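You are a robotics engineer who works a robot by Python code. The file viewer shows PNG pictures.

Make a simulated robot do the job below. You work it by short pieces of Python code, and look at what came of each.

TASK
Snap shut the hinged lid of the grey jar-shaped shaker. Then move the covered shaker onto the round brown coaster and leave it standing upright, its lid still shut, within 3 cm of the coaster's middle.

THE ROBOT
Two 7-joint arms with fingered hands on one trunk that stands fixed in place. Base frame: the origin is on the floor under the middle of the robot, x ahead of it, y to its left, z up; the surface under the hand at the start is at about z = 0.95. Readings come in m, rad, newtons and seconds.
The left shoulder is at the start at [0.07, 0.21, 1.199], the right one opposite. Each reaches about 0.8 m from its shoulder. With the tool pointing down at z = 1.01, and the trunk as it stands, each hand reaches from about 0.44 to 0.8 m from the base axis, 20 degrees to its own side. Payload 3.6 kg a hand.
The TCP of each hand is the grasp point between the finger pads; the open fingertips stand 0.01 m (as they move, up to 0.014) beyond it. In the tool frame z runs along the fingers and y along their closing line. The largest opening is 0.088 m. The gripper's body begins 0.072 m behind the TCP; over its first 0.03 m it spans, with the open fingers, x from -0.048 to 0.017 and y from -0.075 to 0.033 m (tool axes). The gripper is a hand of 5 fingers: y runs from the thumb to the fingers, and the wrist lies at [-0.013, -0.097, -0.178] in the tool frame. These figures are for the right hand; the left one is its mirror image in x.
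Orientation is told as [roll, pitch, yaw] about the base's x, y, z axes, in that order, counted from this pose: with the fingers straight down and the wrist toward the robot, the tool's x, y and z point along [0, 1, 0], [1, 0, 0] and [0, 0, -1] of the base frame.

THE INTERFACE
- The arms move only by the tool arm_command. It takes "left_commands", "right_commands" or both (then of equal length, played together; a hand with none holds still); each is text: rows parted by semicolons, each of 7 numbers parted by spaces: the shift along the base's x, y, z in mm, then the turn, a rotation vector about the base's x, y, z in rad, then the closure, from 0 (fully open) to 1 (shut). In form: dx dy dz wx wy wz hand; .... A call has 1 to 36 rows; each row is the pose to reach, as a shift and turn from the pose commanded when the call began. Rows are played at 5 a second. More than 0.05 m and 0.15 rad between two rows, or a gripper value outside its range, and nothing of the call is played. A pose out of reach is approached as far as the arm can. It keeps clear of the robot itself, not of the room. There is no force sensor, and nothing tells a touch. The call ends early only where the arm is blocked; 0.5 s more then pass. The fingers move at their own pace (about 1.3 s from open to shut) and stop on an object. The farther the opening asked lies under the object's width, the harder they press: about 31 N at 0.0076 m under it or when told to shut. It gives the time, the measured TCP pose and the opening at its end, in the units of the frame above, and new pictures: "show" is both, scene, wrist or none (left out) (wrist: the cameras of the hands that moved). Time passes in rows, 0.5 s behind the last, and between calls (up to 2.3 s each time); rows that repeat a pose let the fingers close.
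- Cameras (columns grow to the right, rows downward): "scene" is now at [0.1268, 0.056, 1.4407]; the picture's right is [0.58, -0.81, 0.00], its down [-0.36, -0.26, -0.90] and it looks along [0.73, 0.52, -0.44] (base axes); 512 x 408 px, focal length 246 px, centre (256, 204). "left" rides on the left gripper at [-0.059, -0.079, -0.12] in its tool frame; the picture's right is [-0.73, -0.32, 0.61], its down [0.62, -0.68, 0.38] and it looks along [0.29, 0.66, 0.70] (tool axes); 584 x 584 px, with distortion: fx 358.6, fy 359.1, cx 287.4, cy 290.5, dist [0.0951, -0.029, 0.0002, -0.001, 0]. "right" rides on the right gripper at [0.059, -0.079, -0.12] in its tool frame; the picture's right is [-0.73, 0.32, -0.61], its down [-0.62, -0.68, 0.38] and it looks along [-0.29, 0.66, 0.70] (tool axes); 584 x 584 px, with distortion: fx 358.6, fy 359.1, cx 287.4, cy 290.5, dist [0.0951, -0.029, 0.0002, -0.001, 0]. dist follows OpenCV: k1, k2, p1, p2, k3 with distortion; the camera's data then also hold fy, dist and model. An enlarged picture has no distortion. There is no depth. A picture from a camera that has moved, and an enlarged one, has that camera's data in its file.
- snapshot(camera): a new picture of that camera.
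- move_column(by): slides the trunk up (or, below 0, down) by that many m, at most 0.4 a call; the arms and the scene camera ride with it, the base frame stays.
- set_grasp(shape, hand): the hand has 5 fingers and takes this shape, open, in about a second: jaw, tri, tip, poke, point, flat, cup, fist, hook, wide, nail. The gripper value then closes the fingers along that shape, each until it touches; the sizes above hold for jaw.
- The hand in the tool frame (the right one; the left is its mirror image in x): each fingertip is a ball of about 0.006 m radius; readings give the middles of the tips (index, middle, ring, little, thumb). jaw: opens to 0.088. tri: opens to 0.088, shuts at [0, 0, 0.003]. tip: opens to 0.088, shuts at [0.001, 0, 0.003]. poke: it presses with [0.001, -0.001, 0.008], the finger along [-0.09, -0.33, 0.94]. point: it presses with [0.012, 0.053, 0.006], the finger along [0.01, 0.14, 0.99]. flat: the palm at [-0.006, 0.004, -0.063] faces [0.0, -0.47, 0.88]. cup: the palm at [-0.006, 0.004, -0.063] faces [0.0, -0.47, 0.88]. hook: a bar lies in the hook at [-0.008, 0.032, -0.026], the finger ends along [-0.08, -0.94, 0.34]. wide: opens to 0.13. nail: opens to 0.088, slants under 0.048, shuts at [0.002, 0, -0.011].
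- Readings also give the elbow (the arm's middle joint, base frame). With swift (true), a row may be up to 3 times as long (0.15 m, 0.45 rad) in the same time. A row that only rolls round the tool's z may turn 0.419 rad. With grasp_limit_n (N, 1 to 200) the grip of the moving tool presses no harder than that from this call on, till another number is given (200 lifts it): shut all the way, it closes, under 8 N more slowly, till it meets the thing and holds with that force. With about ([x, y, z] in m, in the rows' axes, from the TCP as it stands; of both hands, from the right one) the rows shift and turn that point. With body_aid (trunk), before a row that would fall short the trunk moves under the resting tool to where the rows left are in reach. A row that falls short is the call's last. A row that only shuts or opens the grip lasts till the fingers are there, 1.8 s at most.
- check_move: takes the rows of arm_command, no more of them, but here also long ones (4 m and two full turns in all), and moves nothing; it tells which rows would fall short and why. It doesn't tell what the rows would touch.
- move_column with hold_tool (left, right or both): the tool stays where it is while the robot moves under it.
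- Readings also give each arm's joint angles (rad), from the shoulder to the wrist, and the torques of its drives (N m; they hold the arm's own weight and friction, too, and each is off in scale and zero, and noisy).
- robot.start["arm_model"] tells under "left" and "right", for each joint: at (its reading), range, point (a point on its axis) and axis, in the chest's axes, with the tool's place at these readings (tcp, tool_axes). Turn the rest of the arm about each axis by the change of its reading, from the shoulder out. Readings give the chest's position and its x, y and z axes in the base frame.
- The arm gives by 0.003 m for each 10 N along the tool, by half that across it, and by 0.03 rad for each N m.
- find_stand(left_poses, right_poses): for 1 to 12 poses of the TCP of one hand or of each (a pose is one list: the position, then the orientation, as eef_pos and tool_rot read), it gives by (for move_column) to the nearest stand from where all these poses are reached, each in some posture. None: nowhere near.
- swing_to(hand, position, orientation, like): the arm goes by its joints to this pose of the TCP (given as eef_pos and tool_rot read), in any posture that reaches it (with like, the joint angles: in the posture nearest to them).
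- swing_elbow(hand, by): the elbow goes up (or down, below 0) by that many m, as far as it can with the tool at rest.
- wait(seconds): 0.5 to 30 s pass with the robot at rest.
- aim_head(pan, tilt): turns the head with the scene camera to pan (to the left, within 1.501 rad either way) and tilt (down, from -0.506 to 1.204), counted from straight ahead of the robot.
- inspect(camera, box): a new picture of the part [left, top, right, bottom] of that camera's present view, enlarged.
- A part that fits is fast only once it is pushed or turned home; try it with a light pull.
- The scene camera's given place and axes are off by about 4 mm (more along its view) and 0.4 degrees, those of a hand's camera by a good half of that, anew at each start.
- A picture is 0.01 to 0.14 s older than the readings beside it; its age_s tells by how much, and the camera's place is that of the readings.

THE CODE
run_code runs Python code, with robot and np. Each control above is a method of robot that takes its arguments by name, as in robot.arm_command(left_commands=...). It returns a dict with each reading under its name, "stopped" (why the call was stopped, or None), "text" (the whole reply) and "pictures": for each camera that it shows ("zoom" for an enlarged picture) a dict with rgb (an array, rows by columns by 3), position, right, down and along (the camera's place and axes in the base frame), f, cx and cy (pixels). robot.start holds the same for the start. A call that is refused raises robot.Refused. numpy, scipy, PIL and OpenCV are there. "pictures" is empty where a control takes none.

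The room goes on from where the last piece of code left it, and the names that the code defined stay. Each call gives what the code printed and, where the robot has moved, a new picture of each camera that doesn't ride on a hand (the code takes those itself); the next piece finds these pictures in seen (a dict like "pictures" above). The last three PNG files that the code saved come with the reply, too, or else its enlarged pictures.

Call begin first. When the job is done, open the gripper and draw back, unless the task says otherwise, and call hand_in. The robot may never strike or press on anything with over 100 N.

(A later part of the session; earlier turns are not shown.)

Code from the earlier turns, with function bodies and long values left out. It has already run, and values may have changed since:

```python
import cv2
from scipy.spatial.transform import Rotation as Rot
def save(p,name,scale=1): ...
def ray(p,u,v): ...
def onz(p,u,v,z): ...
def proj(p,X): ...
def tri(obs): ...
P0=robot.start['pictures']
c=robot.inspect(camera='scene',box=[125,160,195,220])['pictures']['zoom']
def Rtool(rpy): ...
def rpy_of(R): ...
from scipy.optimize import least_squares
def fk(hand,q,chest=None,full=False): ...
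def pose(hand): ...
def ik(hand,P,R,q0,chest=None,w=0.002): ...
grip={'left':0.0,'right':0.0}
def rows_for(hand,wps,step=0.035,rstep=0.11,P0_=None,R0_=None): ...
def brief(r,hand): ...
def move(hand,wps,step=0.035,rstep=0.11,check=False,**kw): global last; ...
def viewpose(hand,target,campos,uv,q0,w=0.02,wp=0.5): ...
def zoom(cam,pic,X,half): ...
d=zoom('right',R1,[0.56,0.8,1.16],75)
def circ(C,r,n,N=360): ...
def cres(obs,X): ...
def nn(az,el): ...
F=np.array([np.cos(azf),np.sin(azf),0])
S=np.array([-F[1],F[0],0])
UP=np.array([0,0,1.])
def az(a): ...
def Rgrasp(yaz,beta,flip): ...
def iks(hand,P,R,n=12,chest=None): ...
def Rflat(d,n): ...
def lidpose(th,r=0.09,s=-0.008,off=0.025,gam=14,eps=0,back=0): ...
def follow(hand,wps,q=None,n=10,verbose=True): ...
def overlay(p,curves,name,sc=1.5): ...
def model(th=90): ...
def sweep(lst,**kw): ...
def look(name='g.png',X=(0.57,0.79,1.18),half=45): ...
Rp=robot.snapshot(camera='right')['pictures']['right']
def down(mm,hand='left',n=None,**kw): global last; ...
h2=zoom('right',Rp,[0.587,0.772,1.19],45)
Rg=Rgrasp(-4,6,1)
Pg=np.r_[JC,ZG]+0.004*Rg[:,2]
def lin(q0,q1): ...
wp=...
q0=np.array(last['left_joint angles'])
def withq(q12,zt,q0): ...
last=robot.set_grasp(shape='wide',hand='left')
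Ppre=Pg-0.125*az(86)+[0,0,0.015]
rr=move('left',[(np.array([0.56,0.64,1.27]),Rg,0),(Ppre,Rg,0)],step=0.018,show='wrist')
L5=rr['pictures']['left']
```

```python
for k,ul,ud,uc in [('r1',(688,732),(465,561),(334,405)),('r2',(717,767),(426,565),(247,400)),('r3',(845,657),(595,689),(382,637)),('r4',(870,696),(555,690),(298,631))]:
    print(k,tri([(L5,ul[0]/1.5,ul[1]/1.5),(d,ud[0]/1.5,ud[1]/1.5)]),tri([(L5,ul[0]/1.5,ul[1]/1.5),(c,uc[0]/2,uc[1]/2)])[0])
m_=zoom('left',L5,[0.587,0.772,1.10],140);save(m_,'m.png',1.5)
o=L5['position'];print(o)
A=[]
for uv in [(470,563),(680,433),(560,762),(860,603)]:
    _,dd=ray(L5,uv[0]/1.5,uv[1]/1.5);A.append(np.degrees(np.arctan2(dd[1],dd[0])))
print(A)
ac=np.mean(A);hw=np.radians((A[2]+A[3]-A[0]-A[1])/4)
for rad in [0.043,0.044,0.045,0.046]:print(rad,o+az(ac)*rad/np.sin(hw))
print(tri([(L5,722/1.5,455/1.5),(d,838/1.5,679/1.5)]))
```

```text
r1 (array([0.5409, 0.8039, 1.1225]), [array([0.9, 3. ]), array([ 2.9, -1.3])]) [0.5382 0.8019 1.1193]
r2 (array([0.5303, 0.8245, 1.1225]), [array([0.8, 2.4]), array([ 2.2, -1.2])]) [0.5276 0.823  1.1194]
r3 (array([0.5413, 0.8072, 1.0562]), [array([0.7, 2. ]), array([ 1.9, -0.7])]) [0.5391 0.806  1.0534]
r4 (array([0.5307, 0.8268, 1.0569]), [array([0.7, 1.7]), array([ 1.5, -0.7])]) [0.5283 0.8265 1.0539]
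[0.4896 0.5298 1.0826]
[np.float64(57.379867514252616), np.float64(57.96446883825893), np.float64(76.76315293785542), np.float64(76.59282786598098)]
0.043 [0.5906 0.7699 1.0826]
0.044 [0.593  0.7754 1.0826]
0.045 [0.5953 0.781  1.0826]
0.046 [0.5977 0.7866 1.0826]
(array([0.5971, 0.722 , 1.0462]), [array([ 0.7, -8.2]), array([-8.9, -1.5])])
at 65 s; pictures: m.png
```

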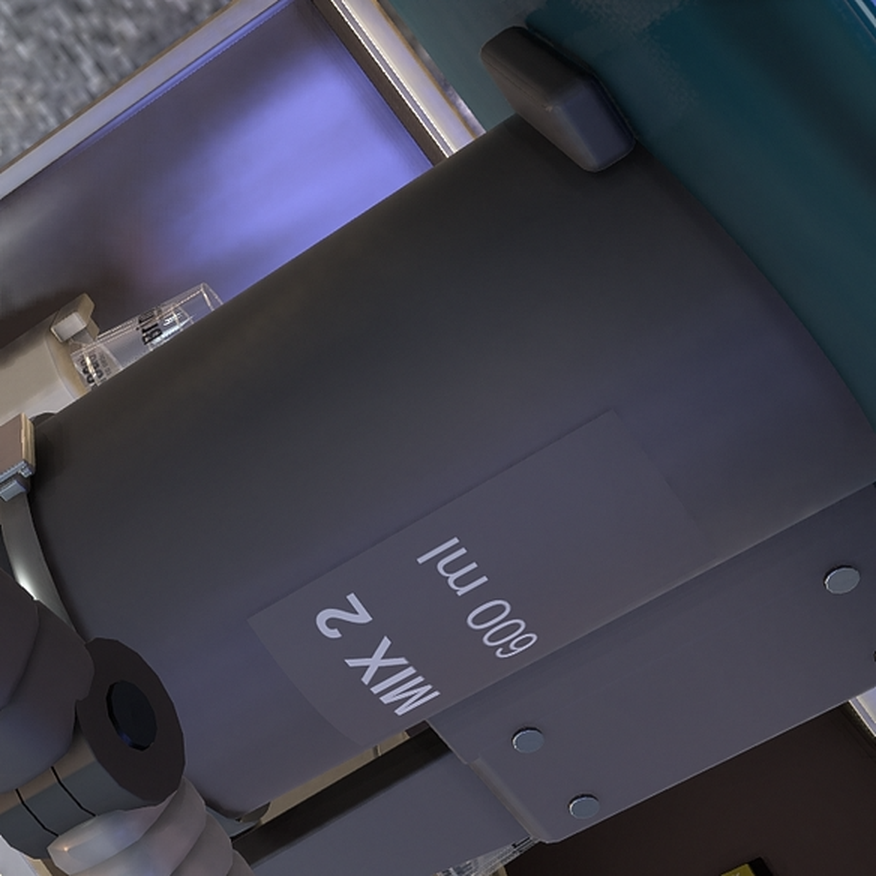

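```python
print('hook bottom',tri([(m_,30/1.5,478/1.5),(h2,676/1.5,537/1.5)]))
JC=np.array([0.590,0.772]);HG=np.r_[JC,1.194]-0.0615*F
Rg=Rgrasp(-3,8,1);ZG=1.116
Pg=np.r_[JC,ZG]+0.003*az(87)
rr=move('left',[(Pg-0.08*az(87)+[0,0,0.003],Rg,0),(Pg-0.03*az(87),Rg,0)],step=0.01,show='wrist')
L6=rr['pictures']['left'];overlay(L6,[circ(np.r_[JC,zz],0.0435,UP) for zz in (1.04,1.116,1.17)],'l.png')
g_=look(X=(0.58,0.75,1.13),half=45)
h_=zoom('right',Rp,[0.587,0.74,1.12],75);save(h_,'h.png',1.5)
```

```text
hook bottom (array([0.6043, 0.7225, 1.1684]), [array([-0.1, -2. ]), array([-2. ,  0.3])])
t 68.1 stopped None pos [0.5921, 0.7446, 1.1172] rot [1.428, -0.002, -0.049] w 0.1298
  q [0.838, 1.063, -0.644, 0.956, -0.211, -0.614, -0.086] tq [9.92, 8.47, 4.83, 2.12, -0.46, 0.22, 0.09] elbow [0.2112, 0.4718, 1.1671] chest [0.003, 0.0022, 1.2583]
at 68 s; pictures: scene, l.png, g.png, h.png
```

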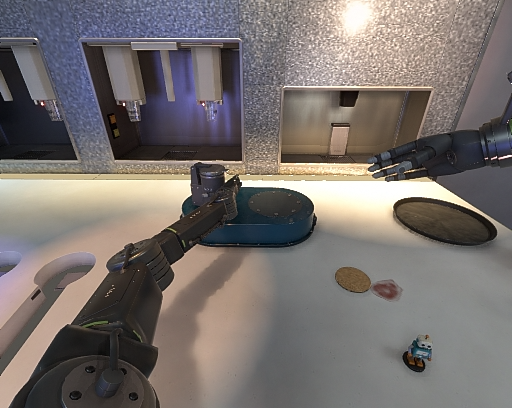

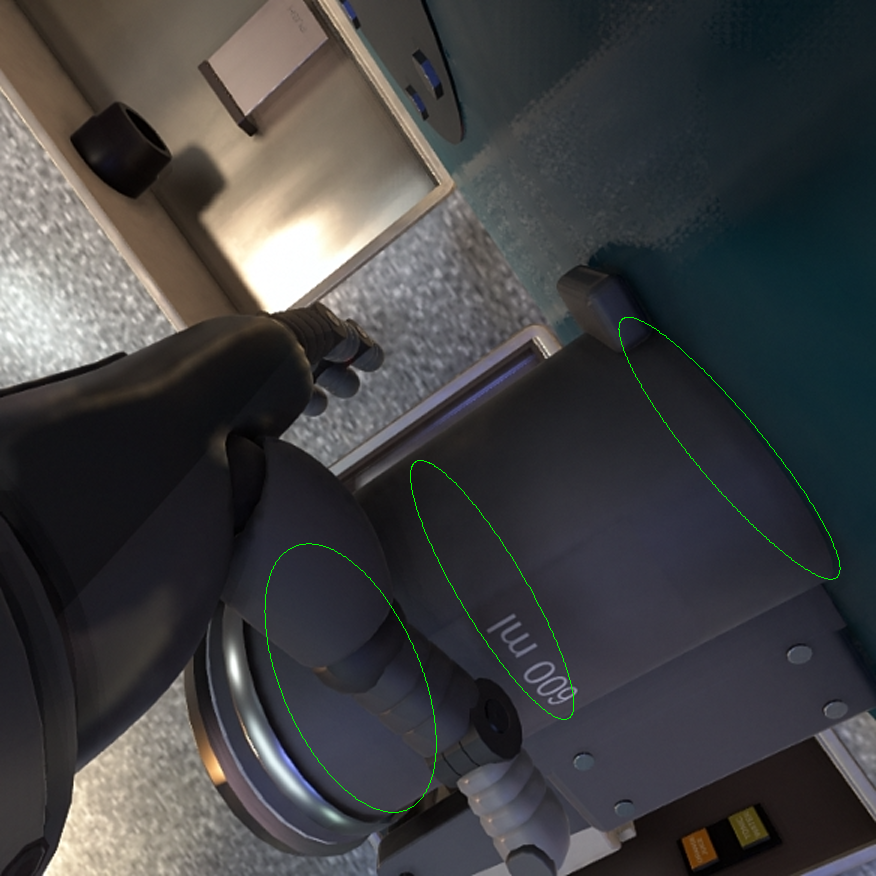

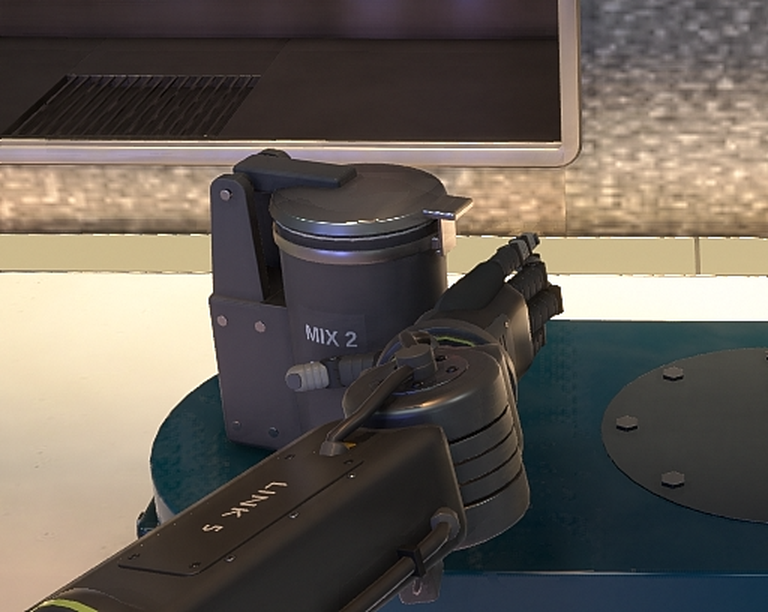

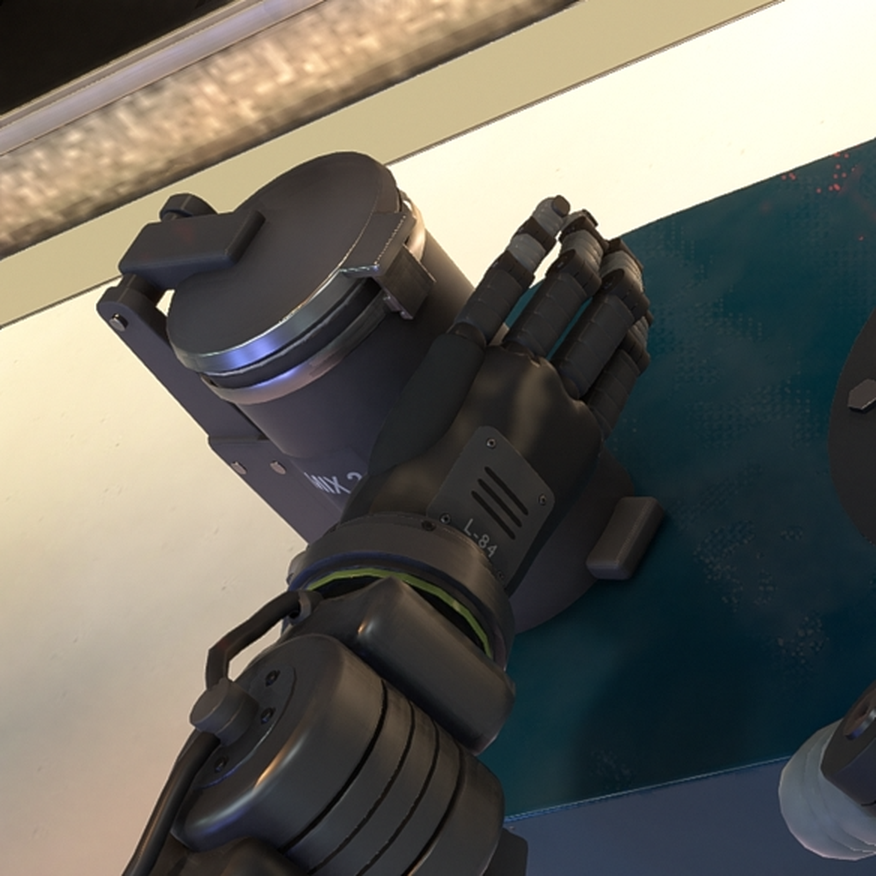

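```python
ZG=1.113
Pg=np.r_[JC,ZG]+0.003*az(87)
rr=move('left',[(Pg,Rg,0)],step=0.006,show='wrist')
L7=rr['pictures']['left'];overlay(L7,[circ(np.r_[JC,zz],0.0435,UP) for zz in (1.04,1.116,1.17)],'l.png')
g_=look(X=(0.58,0.75,1.13),half=45)
h_=zoom('right',Rp,[0.587,0.74,1.12],75);save(h_,'h.png',1.5)
```

```text
t 69.7 stopped None pos [0.588, 0.7738, 1.1127] rot [1.433, 0.005, -0.057] w 0.1298
  q [0.911, 1.021, -0.649, 0.757, -0.248, -0.459, -0.106] tq [10.84, 8.0, 3.85, 1.99, -0.35, 0.2, 0.05] elbow [0.2222, 0.4626, 1.1732] chest [0.0027, 0.0017, 1.2583]
at 70 s; pictures: scene, l.png, g.png, h.png
```

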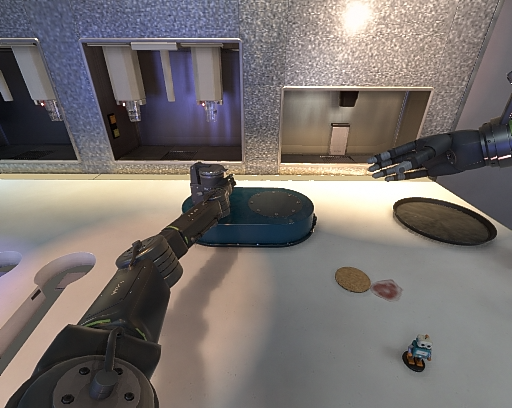

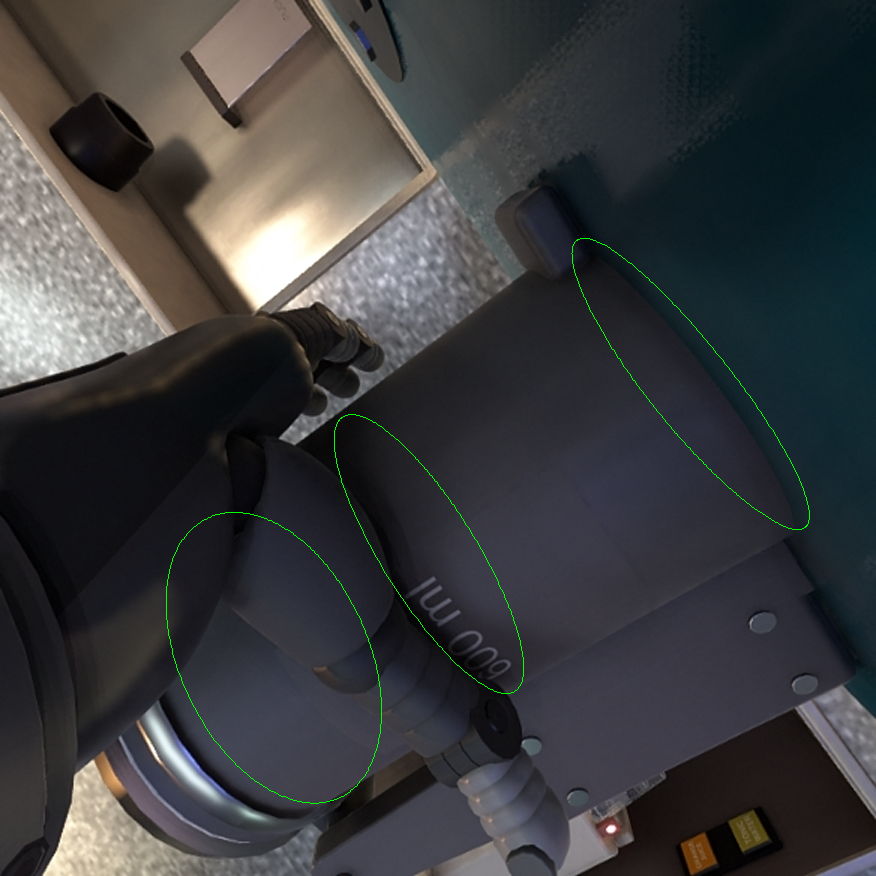

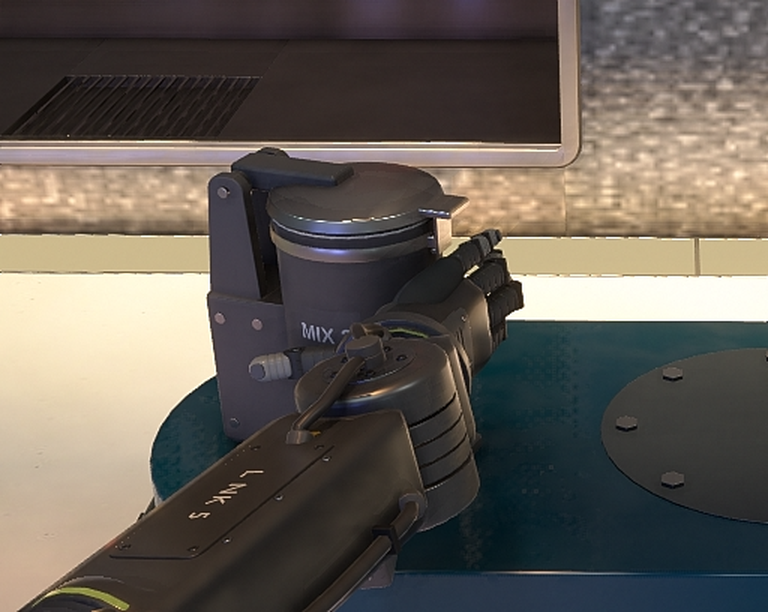

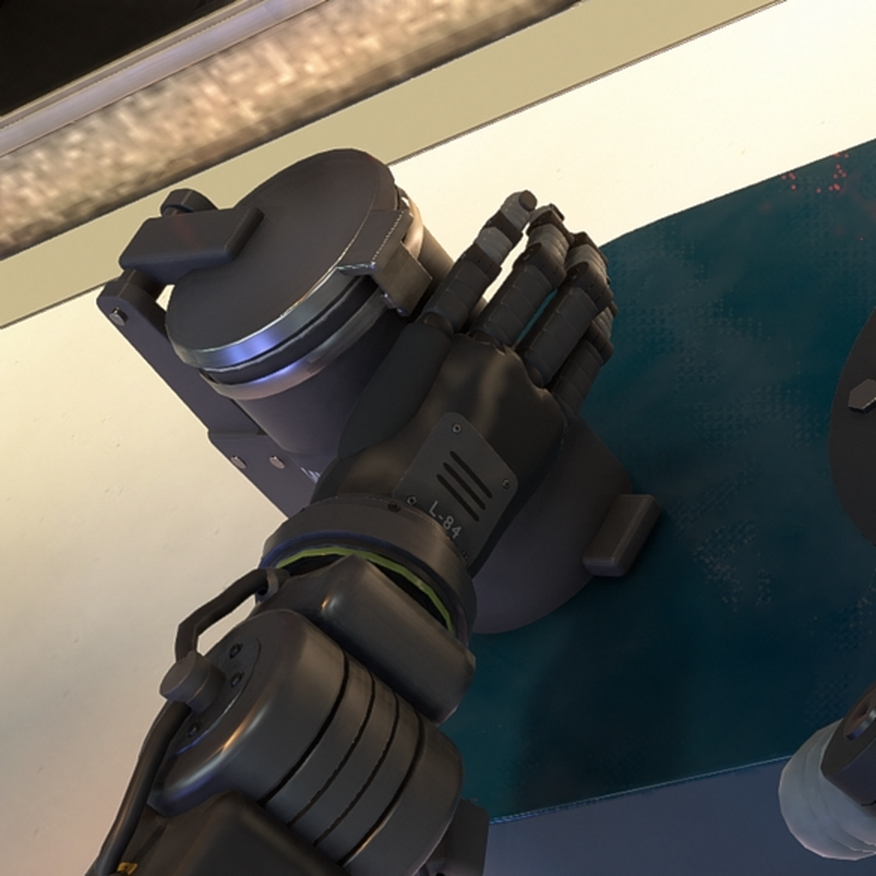

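```python
def gripto(g,n=1,hand='left',**kw):
    global last
    last=robot.arm_command(**{hand+'_commands':';'.join(['0 0 0 0 0 0 %.3f'%g]*n)},**kw);grip[hand]=g;brief(last,hand);print('  tips',last[hand+'_fingertips']);return last
gripto(0.2,2)
gripto(1,6,grasp_limit_n=7)
gripto(1,4,grasp_limit_n=30,show='wrist')
L8=last['pictures']['left'];overlay(L8,[circ(np.r_[JC,zz],0.0435,UP) for zz in (1.04,1.116,1.17)],'l.png')
g_=look(X=(0.58,0.75,1.13),half=45)
h_=zoom('right',Rp,[0.587,0.74,1.12],75);save(h_,'h.png',1.5)
```

```text
t 72.4 stopped None pos [0.589, 0.7749, 1.1117] rot [1.431, 0.005, -0.057] w 0.1044
  q [0.911, 1.021, -0.649, 0.757, -0.248, -0.457, -0.106] tq [10.05, 8.62, 3.87, 2.74, -0.26, 0.1, 0.05] elbow [0.2222, 0.4626, 1.1732] chest [0.003, 0.0023, 1.2583]
  tips [[-0.0049, 0.0588, -0.0021], [0.0085, 0.0578, -0.0015], [0.023, 0.0595, -0.0052], [0.0357, 0.0562, -0.0218], [-0.0002, -0.0593, -0.0042]]
t 74.6 stopped None pos [0.588, 0.7749, 1.1123] rot [1.433, 0.007, -0.057] w 0.0854
  q [0.913, 1.021, -0.651, 0.757, -0.244, -0.461, -0.11] tq [10.67, 7.77, 3.91, 2.59, -0.31, 0.3, 0.09] elbow [0.2222, 0.4626, 1.1732] chest [0.0026, 0.0019, 1.2583]
  tips [[-0.0051, 0.0462, 0.0033], [0.0094, 0.0417, 0.0028], [0.0226, 0.042, -0.0004], [0.036, 0.0496, -0.0171], [-0.0007, -0.0534, 0.0]]
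t 75.7 stopped None pos [0.5879, 0.7749, 1.1122] rot [1.43, 0.013, -0.056] w 0.0765
  q [0.916, 1.021, -0.654, 0.756, -0.236, -0.461, -0.12] tq [11.06, 7.57, 3.69, 2.53, -0.14, 0.37, 0.15] elbow [0.2229, 0.4634, 1.1713] chest [0.0024, 0.002, 1.2583]
  tips [[-0.0054, 0.0455, 0.0033], [0.0101, 0.042, 0.0031], [0.0221, 0.0439, -0.0005], [0.0362, 0.0468, -0.0161], [0.0008, -0.0488, 0.0009]]
at 76 s; pictures: scene, l.png, g.png, h.png
```

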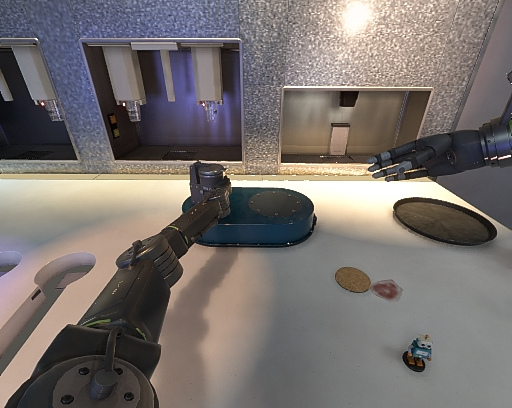

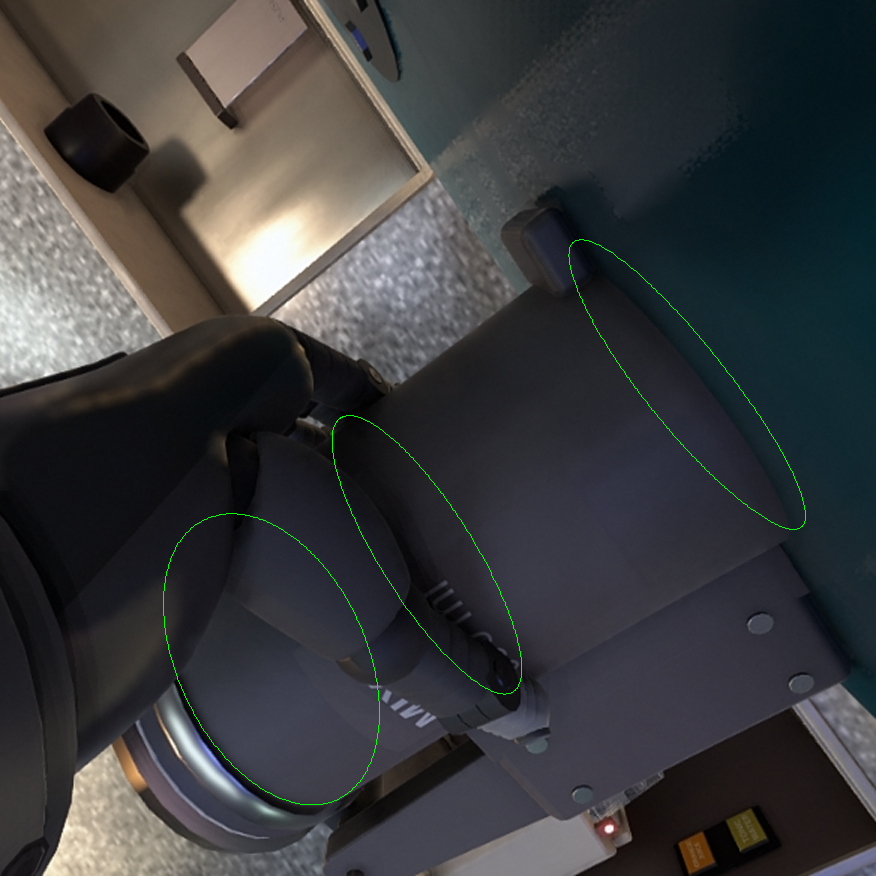

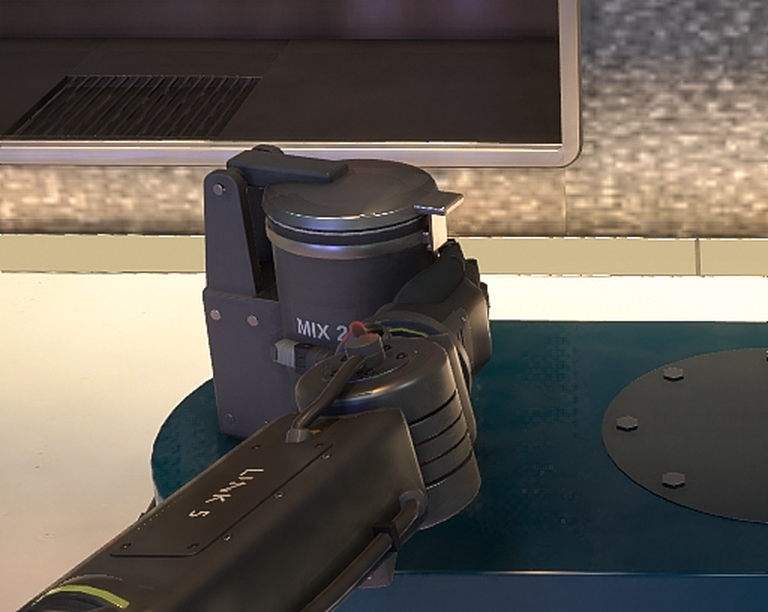

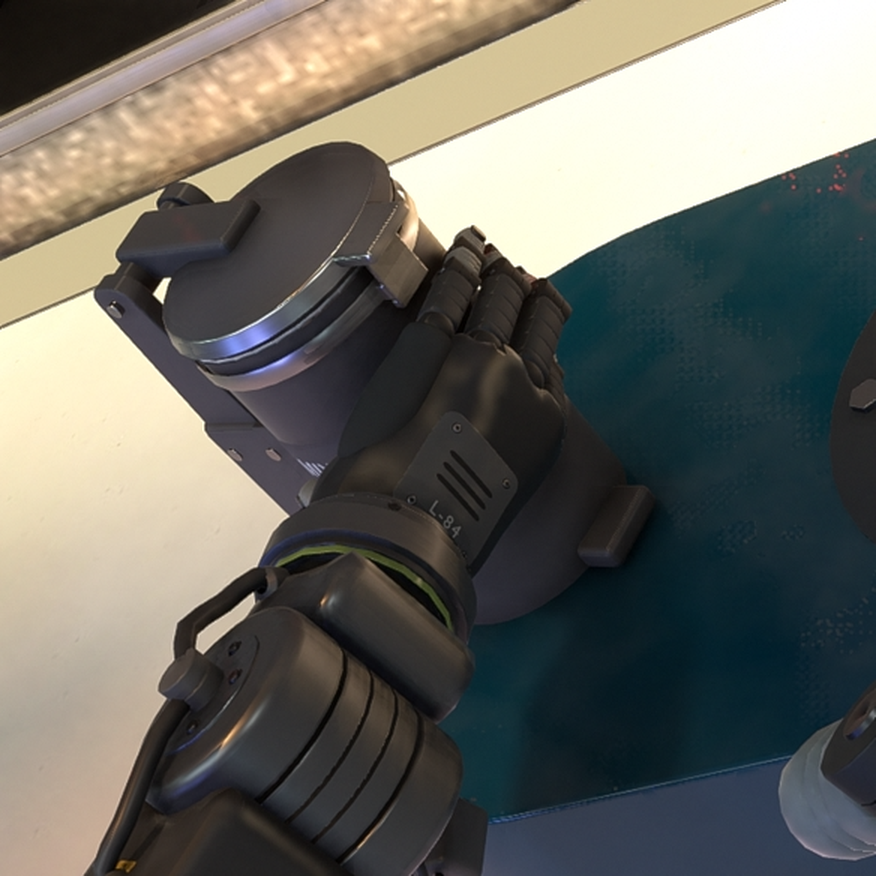

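```python
def edge_dist(p,uv,C,sc=1.5):
    o,dd=ray(p,uv[0]/sc,uv[1]/sc);h=dd[:2]/np.linalg.norm(dd[:2]);v=np.array(C)-o[:2];return abs(h[0]*v[1]-h[1]*v[0])
obs=[(m_,(60,412)),(m_,(500,124)),(m_,(270,803)),(m_,(860,489)),(L6,(370,483)),(L6,(575,342)),(L6,(560,722)),(L6,(815,586)),(d,(420,485)),(d,(650,725)),(d,(620,299)),(d,(840,575))]
s=least_squares(lambda x:[edge_dist(p,uv,x[:2])-x[2] for p,uv in obs],[0.59,0.772,0.043]);print(s.x,s.fun*1000)
rv={'L5':(L5,[(688,732),(717,767),(845,657),(870,696)]),'L6':(L6,[(583,761),(624,809),(798,653),(835,709)])}
RV=[]
for i in range(4):
    X,res=tri([(L5,)+tuple(np.array(rv['L5'][1][i])/1.5),(L6,)+tuple(np.array(rv['L6'][1][i])/1.5),(d,)+tuple(np.array([(465,561),(426,565),(595,689),(555,690)][i])/1.5)]);RV.append(X);print(X,res)
RV=np.array(RV);C0=s.x[:2].copy();RJ=s.x[2]
def fitshift(p,uvs,edges):
    def f(x):
        Rz=Rot.from_rotvec([0,0,x[2]]).as_matrix();X=(RV-np.r_[C0,0])@Rz.T+np.r_[C0+x[:2],0]
        base=proj(L6,RV)-np.array(rv['L6'][1])/1.5
        return np.r_[(proj(p,X)-base-np.array(uvs)/1.5).ravel(),[2000*(edge_dist(p,uv,C0+x[:2])-RJ) for uv in edges]]
    s=least_squares(f,[0,0,0]);return s.x,s.fun.round(1)
print(fitshift(L7,[(531,745),(577,797),(763,621),(805,684)],[(340,410),(520,276),(560,665),(785,538)]))
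print(fitshift(L8,[(537,741),(582,794),(760,622),(800,683)],[(400,386),(525,290),(560,665),(780,546)]))
```

```text
[0.5868 0.7622 0.0419] [ 1.1177  0.6009 -0.2636  0.2885 -0.1739 -0.5247  0.758   0.4749 -1.0704
 -0.1986  0.2486 -1.2574]
[0.5413 0.8034 1.1226] [array([0.2, 2.3]), array([1. , 1.9]), array([ 3.6, -1.6])]
[0.5305 0.8241 1.1225] [array([0.4, 2. ]), array([0.7, 1.2]), array([ 2.6, -1.4])]
[0.5417 0.807  1.056 ] [array([0.3, 1.2]), array([0.7, 2.2]), array([ 2.7, -0.8])]
[0.5309 0.8279 1.0563] [array([1.4, 1.2]), array([-0.8,  1.3]), array([ 1.9, -0.9])]
(array([-0.001 ,  0.0017, -0.0327]), array([ 3.3, -1.1,  3.8, -1.9,  3.9, -1.4,  3.3, -2.7, -0.9, -1.7,  0.7,
        0.5]))
(array([ 0.0007,  0.0084, -0.0247]), array([ 2.6,  0.2,  2.6, -2. ,  2.8, -0.9,  2.7, -2.2, -1.3, -0.4, -0.3,
        1.7]))
at 76 s; pictures: none, as the robot has not moved
```

```python
down(-10,n=5,show='wrist')
L9=last['pictures']['left'];save(L9,'l.png',1.5)
h_=zoom('right',Rp,[0.587,0.74,1.12],75);save(h_,'h.png',1.5)
def blend(p1,p2,name):
    a_=cv2.cvtColor(p1['rgb'],cv2.COLOR_RGB2GRAY).astype(float);b_=cv2.cvtColor(p2['rgb'],cv2.COLOR_RGB2GRAY).astype(float)
    im=np.clip(np.stack([a_,b_,b_],2)*1.8,0,255).astype(np.uint8);save(im,name,1.5)
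blend(L8,L9,'bl.png')
```

```text
t 77.3 stopped None pos [0.589, 0.7767, 1.1226] rot [1.427, -0.002, -0.055] w 0.0775
  q [0.923, 1.038, -0.653, 0.784, -0.201, -0.475, -0.141] tq [13.06, 9.27, 4.68, 3.21, -0.92, 0.45, -0.26] elbow [0.2186, 0.4651, 1.1719] chest [0.0051, 0.0048, 1.2593]
  tips [[-0.0043, 0.0463, 0.0026], [0.0091, 0.0435, 0.0033], [0.0233, 0.0431, 0.0003], [0.0357, 0.0485, -0.017], [-0.0022, -0.0487, 0.0018]]
at 77 s; pictures: scene, l.png, h.png, bl.png
```

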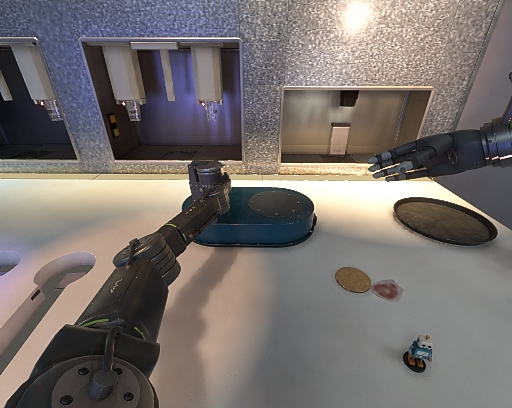

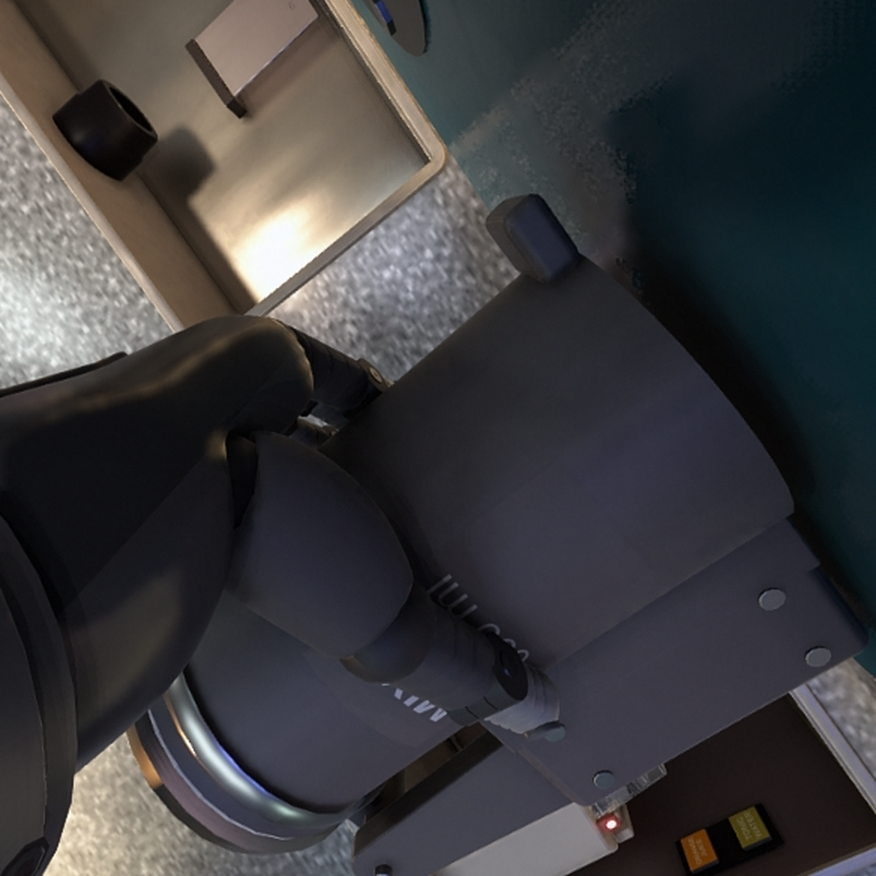

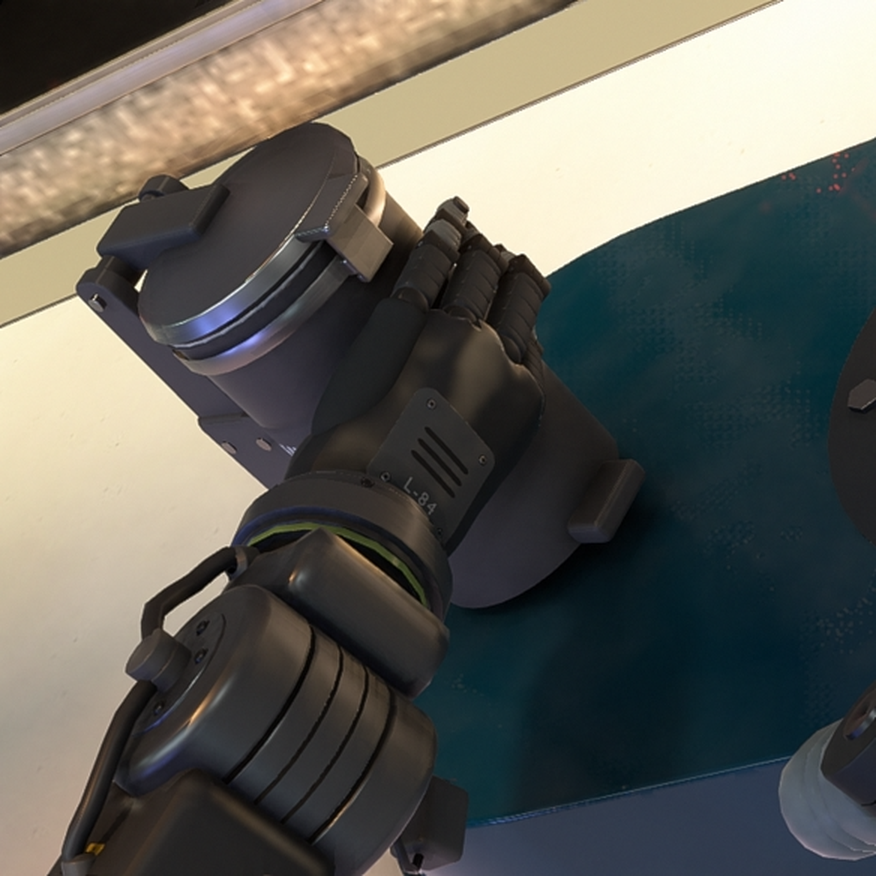

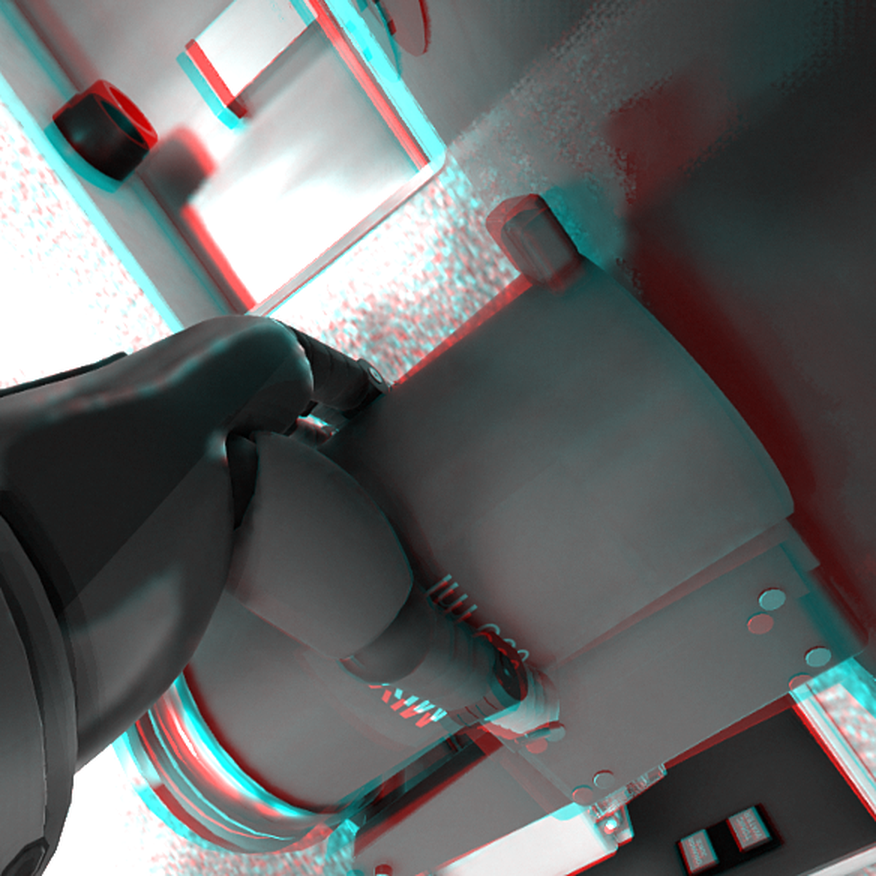

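```python
down(-12,n=6,show='wrist')
L10=last['pictures']['left']
h_=zoom('right',Rp,[0.587,0.74,1.13],75);save(h_,'h.png',1.5)
blend(L9,L10,'bl.png')
last=robot.wait(seconds=2);print(last['left_fingertips'],last['left_joint torques'])
L11=robot.snapshot(camera='left')['pictures']['left'];blend(L10,L11,'bl2.png')
```

```text
t 79.2 stopped None pos [0.589, 0.7759, 1.1327] rot [1.427, -0.002, -0.055] w 0.0768
  q [0.941, 1.054, -0.661, 0.806, -0.155, -0.492, -0.185] tq [12.54, 9.85, 5.22, 3.26, -0.93, 0.47, -0.2] elbow [0.2197, 0.4701, 1.177] chest [0.0052, 0.0048, 1.2593]
  tips [[-0.0055, 0.0455, 0.003], [0.0085, 0.0426, 0.0039], [0.0223, 0.0446, 0.0002], [0.0357, 0.0485, -0.017], [-0.0003, -0.0494, 0.0006]]
[[-0.0055, 0.0455, 0.003], [0.0085, 0.0426, 0.0039], [0.0223, 0.0446, 0.0002], [0.0357, 0.0485, -0.017], [-0.0007, -0.0487, 0.0012]] [12.65, 9.64, 4.92, 3.37, -0.99, 0.43, -0.23]
at 81 s; pictures: scene, h.png, bl.png, bl2.png
```

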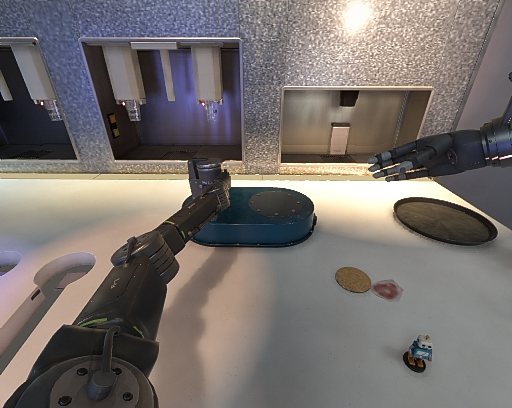

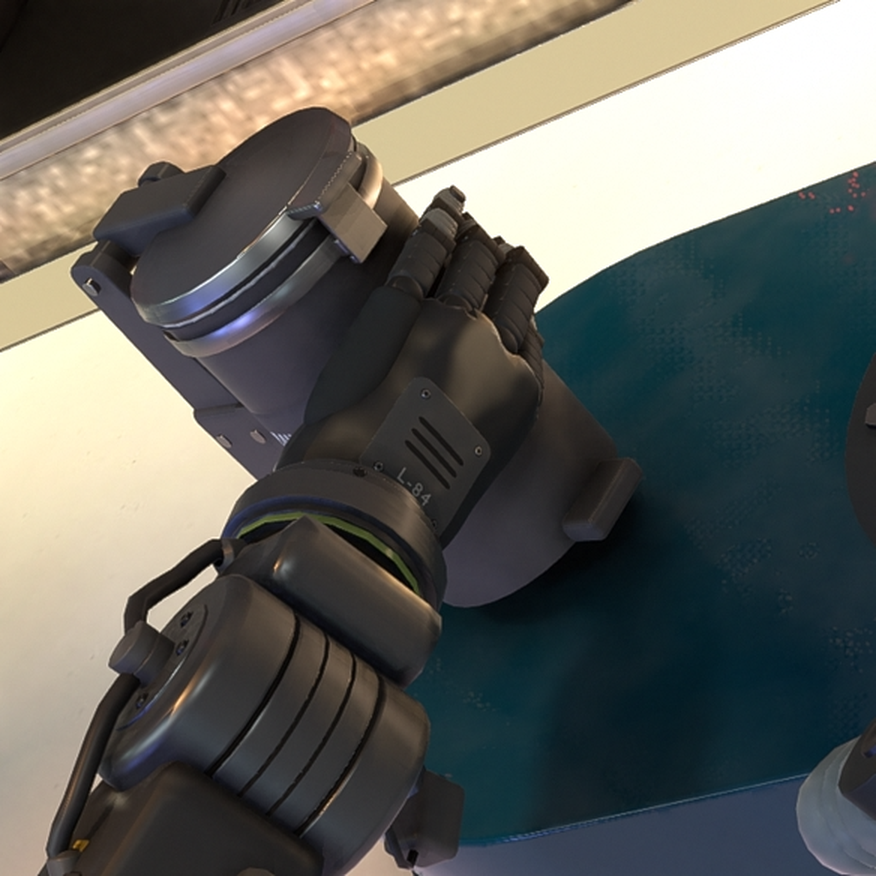

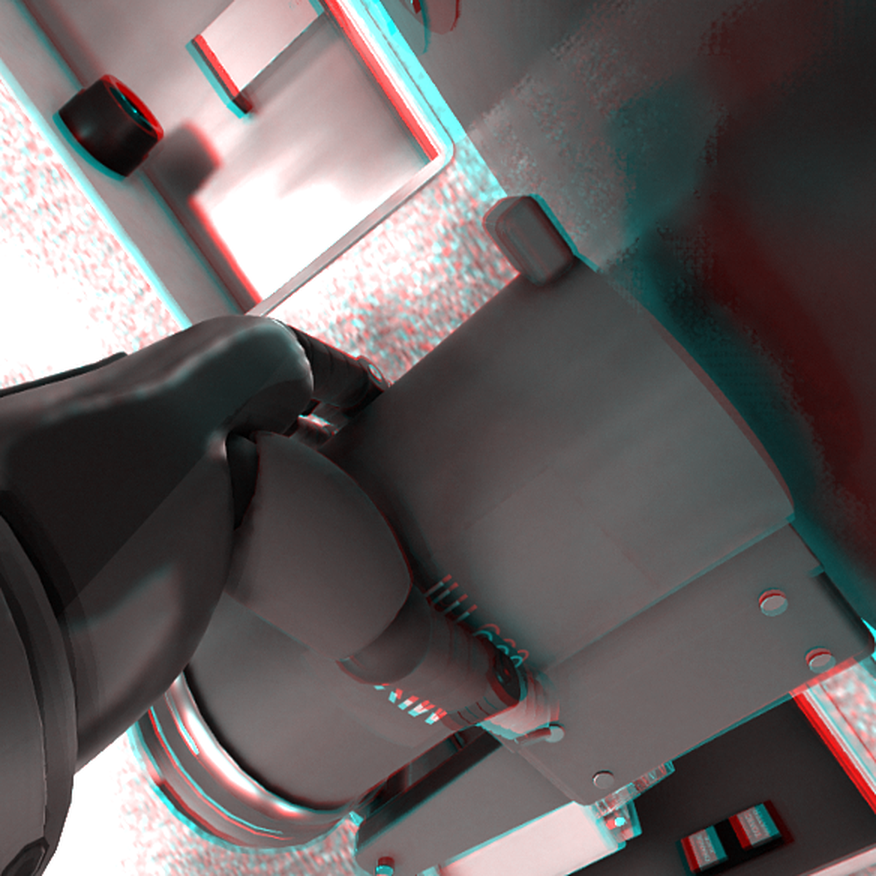

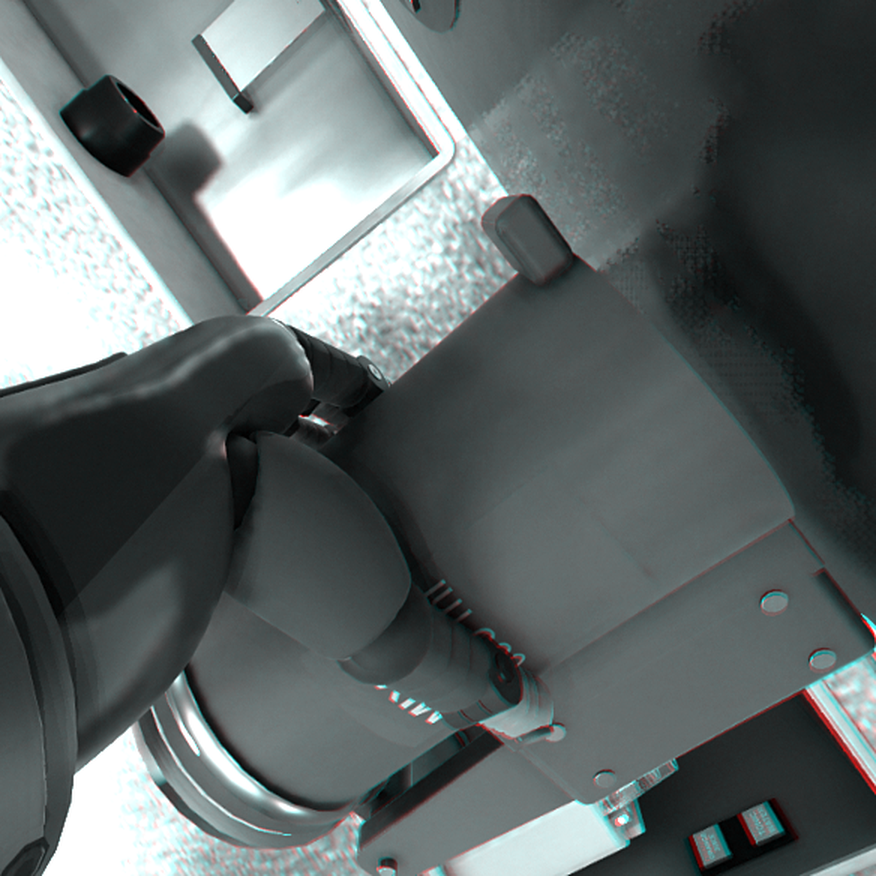

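```python
print('glass',onz(P0['scene'],470,282,0.95),'pitcher',onz(P0['scene'],473,241,0.95))
q0=np.array(last['right_joint angles'])
q,P,R,cp=viewpose('right',[0.69,0.25,1.0],np.array([0.55,-0.25,1.33]),(170,170),q0)
print(q,P,rpy_of(R),cp,fk('right',q,full=True)[2][3])
rr=move('right',[(P,R,0)],check=True)
if 'fall short' not in rr['text'] and P[2]>1.15:
    rr=move('right',[(P,R,0)],show='wrist')
    Rp=rr['pictures']['right'];save(Rp,'r.png')
    cr=zoom('right',Rp,[0.69,0.25,0.955],60);save(cr,'cr.png')
    sc=robot.snapshot(camera='scene')['pictures']['scene'];cs=zoom('scene',sc,[0.69,0.25,0.955],40);save(cs,'cs.png')
    print(last['left_fingertips'])
```

```text
glass [ 0.8866 -0.1231  0.95  ] pitcher [ 1.141  -0.1414  0.95  ]
[ 1.7702  0.85   -1.7146  1.2287 -0.6807  1.2637 -2.852 ] [ 0.5606 -0.1814  1.1918] [0.9178 0.3654 0.4521] [ 0.5587 -0.2484  1.3319] [ 0.2946 -0.4183  1.2995]
every row is in reach
right fingertips at the last pose, as now bent (base frame): [[0.601, -0.158, 1.176], [0.601, -0.167, 1.164], [0.603, -0.178, 1.156], [0.61, -0.197, 1.156], [0.518, -0.203, 1.208]]
t 84.1 stopped None pos [0.56, -0.1859, 1.1895] rot [0.919, 0.369, 0.452] w 0.0873
  q [1.756, 0.855, -1.693, 1.227, -0.691, 1.271, -2.852] tq [12.04, -2.25, 6.56, 0.6, 0.75, -0.19, 0.0] elbow [0.2907, -0.4241, 1.2982] chest [0.0045, 0.0014, 1.2602]
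[[-0.0061, 0.0452, 0.0032], [0.0085, 0.0434, 0.004], [0.0223, 0.0446, 0.0002], [0.0357, 0.0485, -0.017], [-0.0024, -0.0489, 0.0008]]
at 84 s; pictures: scene, r.png, cr.png, cs.png
```

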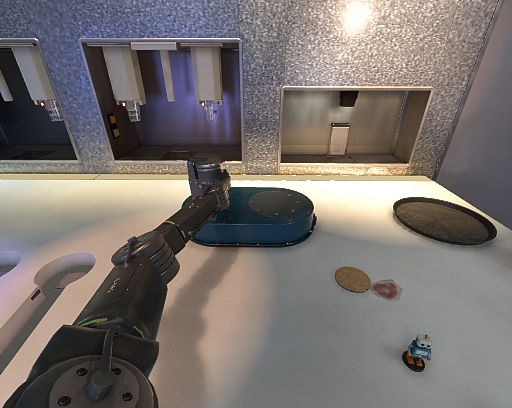

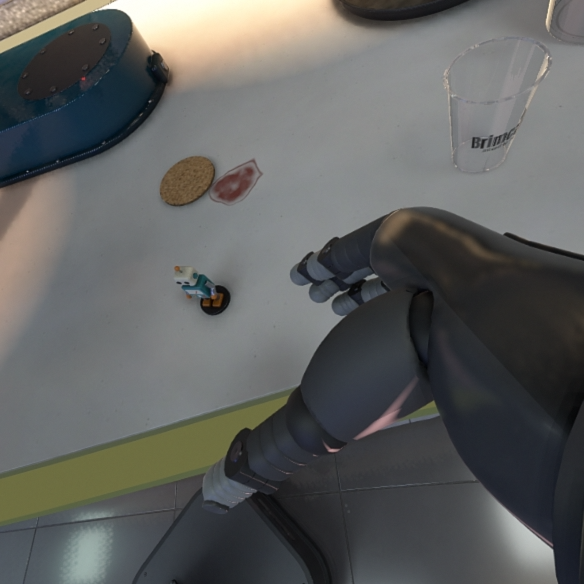

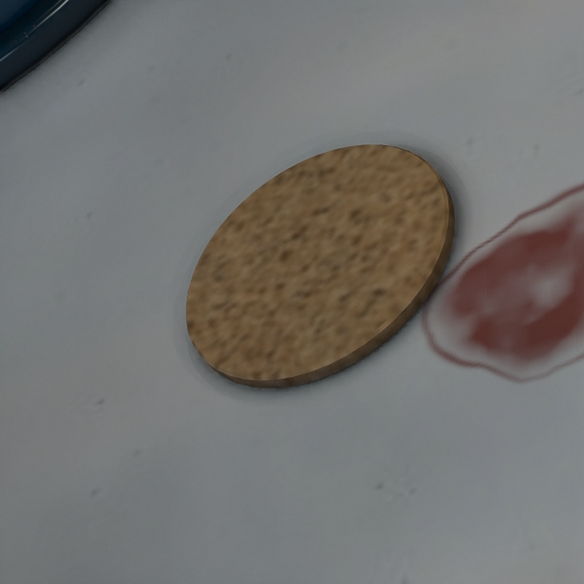

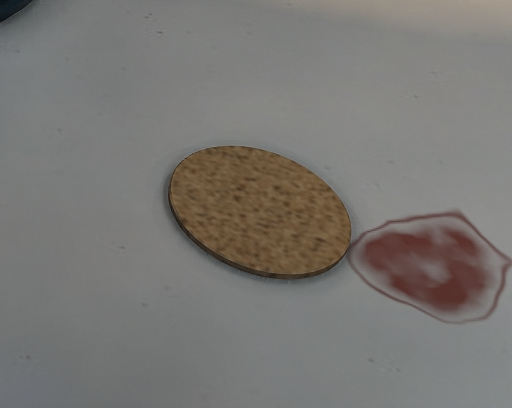

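```python
co=[(cr,1,[(186,315),(200,258),(250,195),(320,153),(380,144),(430,165),(449,210),(435,270),(385,327),(320,368),(255,380),(205,360)]),
(cs,1,[(169,190),(185,158),(230,146),(285,157),(330,187),(351,230),(335,263),(290,274),(235,263),(190,231)])]
s=least_squares(lambda x:cres(co,circ(x[:3],x[3],UP)),[0.69,0.25,0.955,0.048]);print(s.x,np.abs(s.fun).mean())
for ob in co:
    s1=least_squares(lambda x:cres([ob],circ([x[0],x[1],0.956],x[2],UP)),[0.69,0.25,0.048]);print(s1.x,np.abs(s1.fun).mean())
CO=s.x[:3].copy()
p,Rc=pose('left')
Rlev=Rot.from_rotvec(np.radians(3.5)*S).as_matrix()@Rc
def Ry(deg):return Rot.from_rotvec([0,0,np.radians(deg)]).as_matrix()@Rlev
wps=[(p+[0,0,0.015],Rlev,1,3),(np.array([0.615,0.64,1.15]),Ry(-14),1),(np.array([0.66,0.45,1.15]),Ry(-32),1),(np.array([0.68,0.30,1.145]),Ry(-47),1),(np.array([0.688,0.25,1.11]),Ry(-50),1),(np.array([0.688,0.25,1.075]),Ry(-50),1)]
print(len(rows_for('left',wps,0.021,0.06)[0]))
move('left',wps+[(np.array([0.688,0.25,1.025]),Ry(-50),1)],check=True,step=0.03)
follow('left',[w[:2] for w in wps])
```

```text
[0.703  0.2552 0.9521 0.0506] 4.990240909417075
[0.7031 0.2517 0.0501] 0.7857612349121851
[0.6916 0.2502 0.0496] 0.4327151297151266
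33
every row is in reach
left fingertips at the last pose, as now bent (base frame): [[0.718, 0.216, 1.018], [0.719, 0.218, 1.032], [0.718, 0.216, 1.046], [0.708, 0.202, 1.061], [0.66, 0.29, 1.025]]
[ 0.95  1.05 -0.67  0.8  -0.2  -0.49 -0.2 ] 0.0 0.0 [0.22 0.47 1.18]
[ 0.74  1.19 -0.68  1.38 -0.12 -0.69 -0.13] 0.0 0.0 [0.18 0.49 1.18]
[ 0.78  1.05 -0.76  1.69 -0.11 -0.8  -0.23] 0.0 0.0 [0.21 0.47 1.15]
[ 0.84  0.86 -0.86  1.78 -0.11 -0.81 -0.33] 0.0 0.0 [0.25 0.43 1.13]
[ 0.8   0.74 -0.89  1.73 -0.23 -0.79 -0.29] 0.0 0.0 [0.26 0.4  1.11]
[ 0.74  0.71 -0.89  1.67 -0.34 -0.74 -0.23] 0.0 0.0 [0.25 0.39 1.09]
at 84 s; pictures: scene
```

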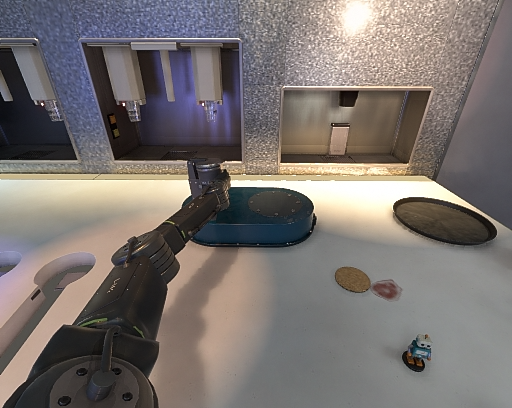

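```python
wps[-2]=(np.array([0.691,0.25,1.11]),Ry(-50),1);wps[-1]=(np.array([0.692,0.25,1.075]),Ry(-50),1)
rr=move('left',wps,step=0.021,rstep=0.06,show='both')
print(last['left_fingertips'])
L12=rr['pictures']['left'];save(L12,'l.png',1.5)
sc=rr['pictures']['scene'];g_=zoom('scene',sc,[0.69,0.26,1.04],60);save(g_,'g.png',1.5)
h_=zoom('right',Rp,[0.69,0.26,1.05],100);save(h_,'h.png',1.5)
```

```text
t 91.3 stopped None pos [0.6933, 0.2502, 1.0743] rot [1.486, 0.031, -0.927] w 0.0769
  q [0.763, 0.71, -0.906, 1.662, -0.33, -0.738, -0.225] tq [14.74, 3.52, 7.21, 4.02, -1.31, 0.38, -0.2] elbow [0.2527, 0.3946, 1.0936] chest [0.0048, 0.0002, 1.2598]
[[-0.0048, 0.0448, 0.0032], [0.0081, 0.0431, 0.0033], [0.021, 0.0443, 0.0007], [0.0357, 0.0485, -0.017], [-0.0024, -0.0489, 0.0008]]
at 91 s; pictures: scene, l.png, g.png, h.png
```

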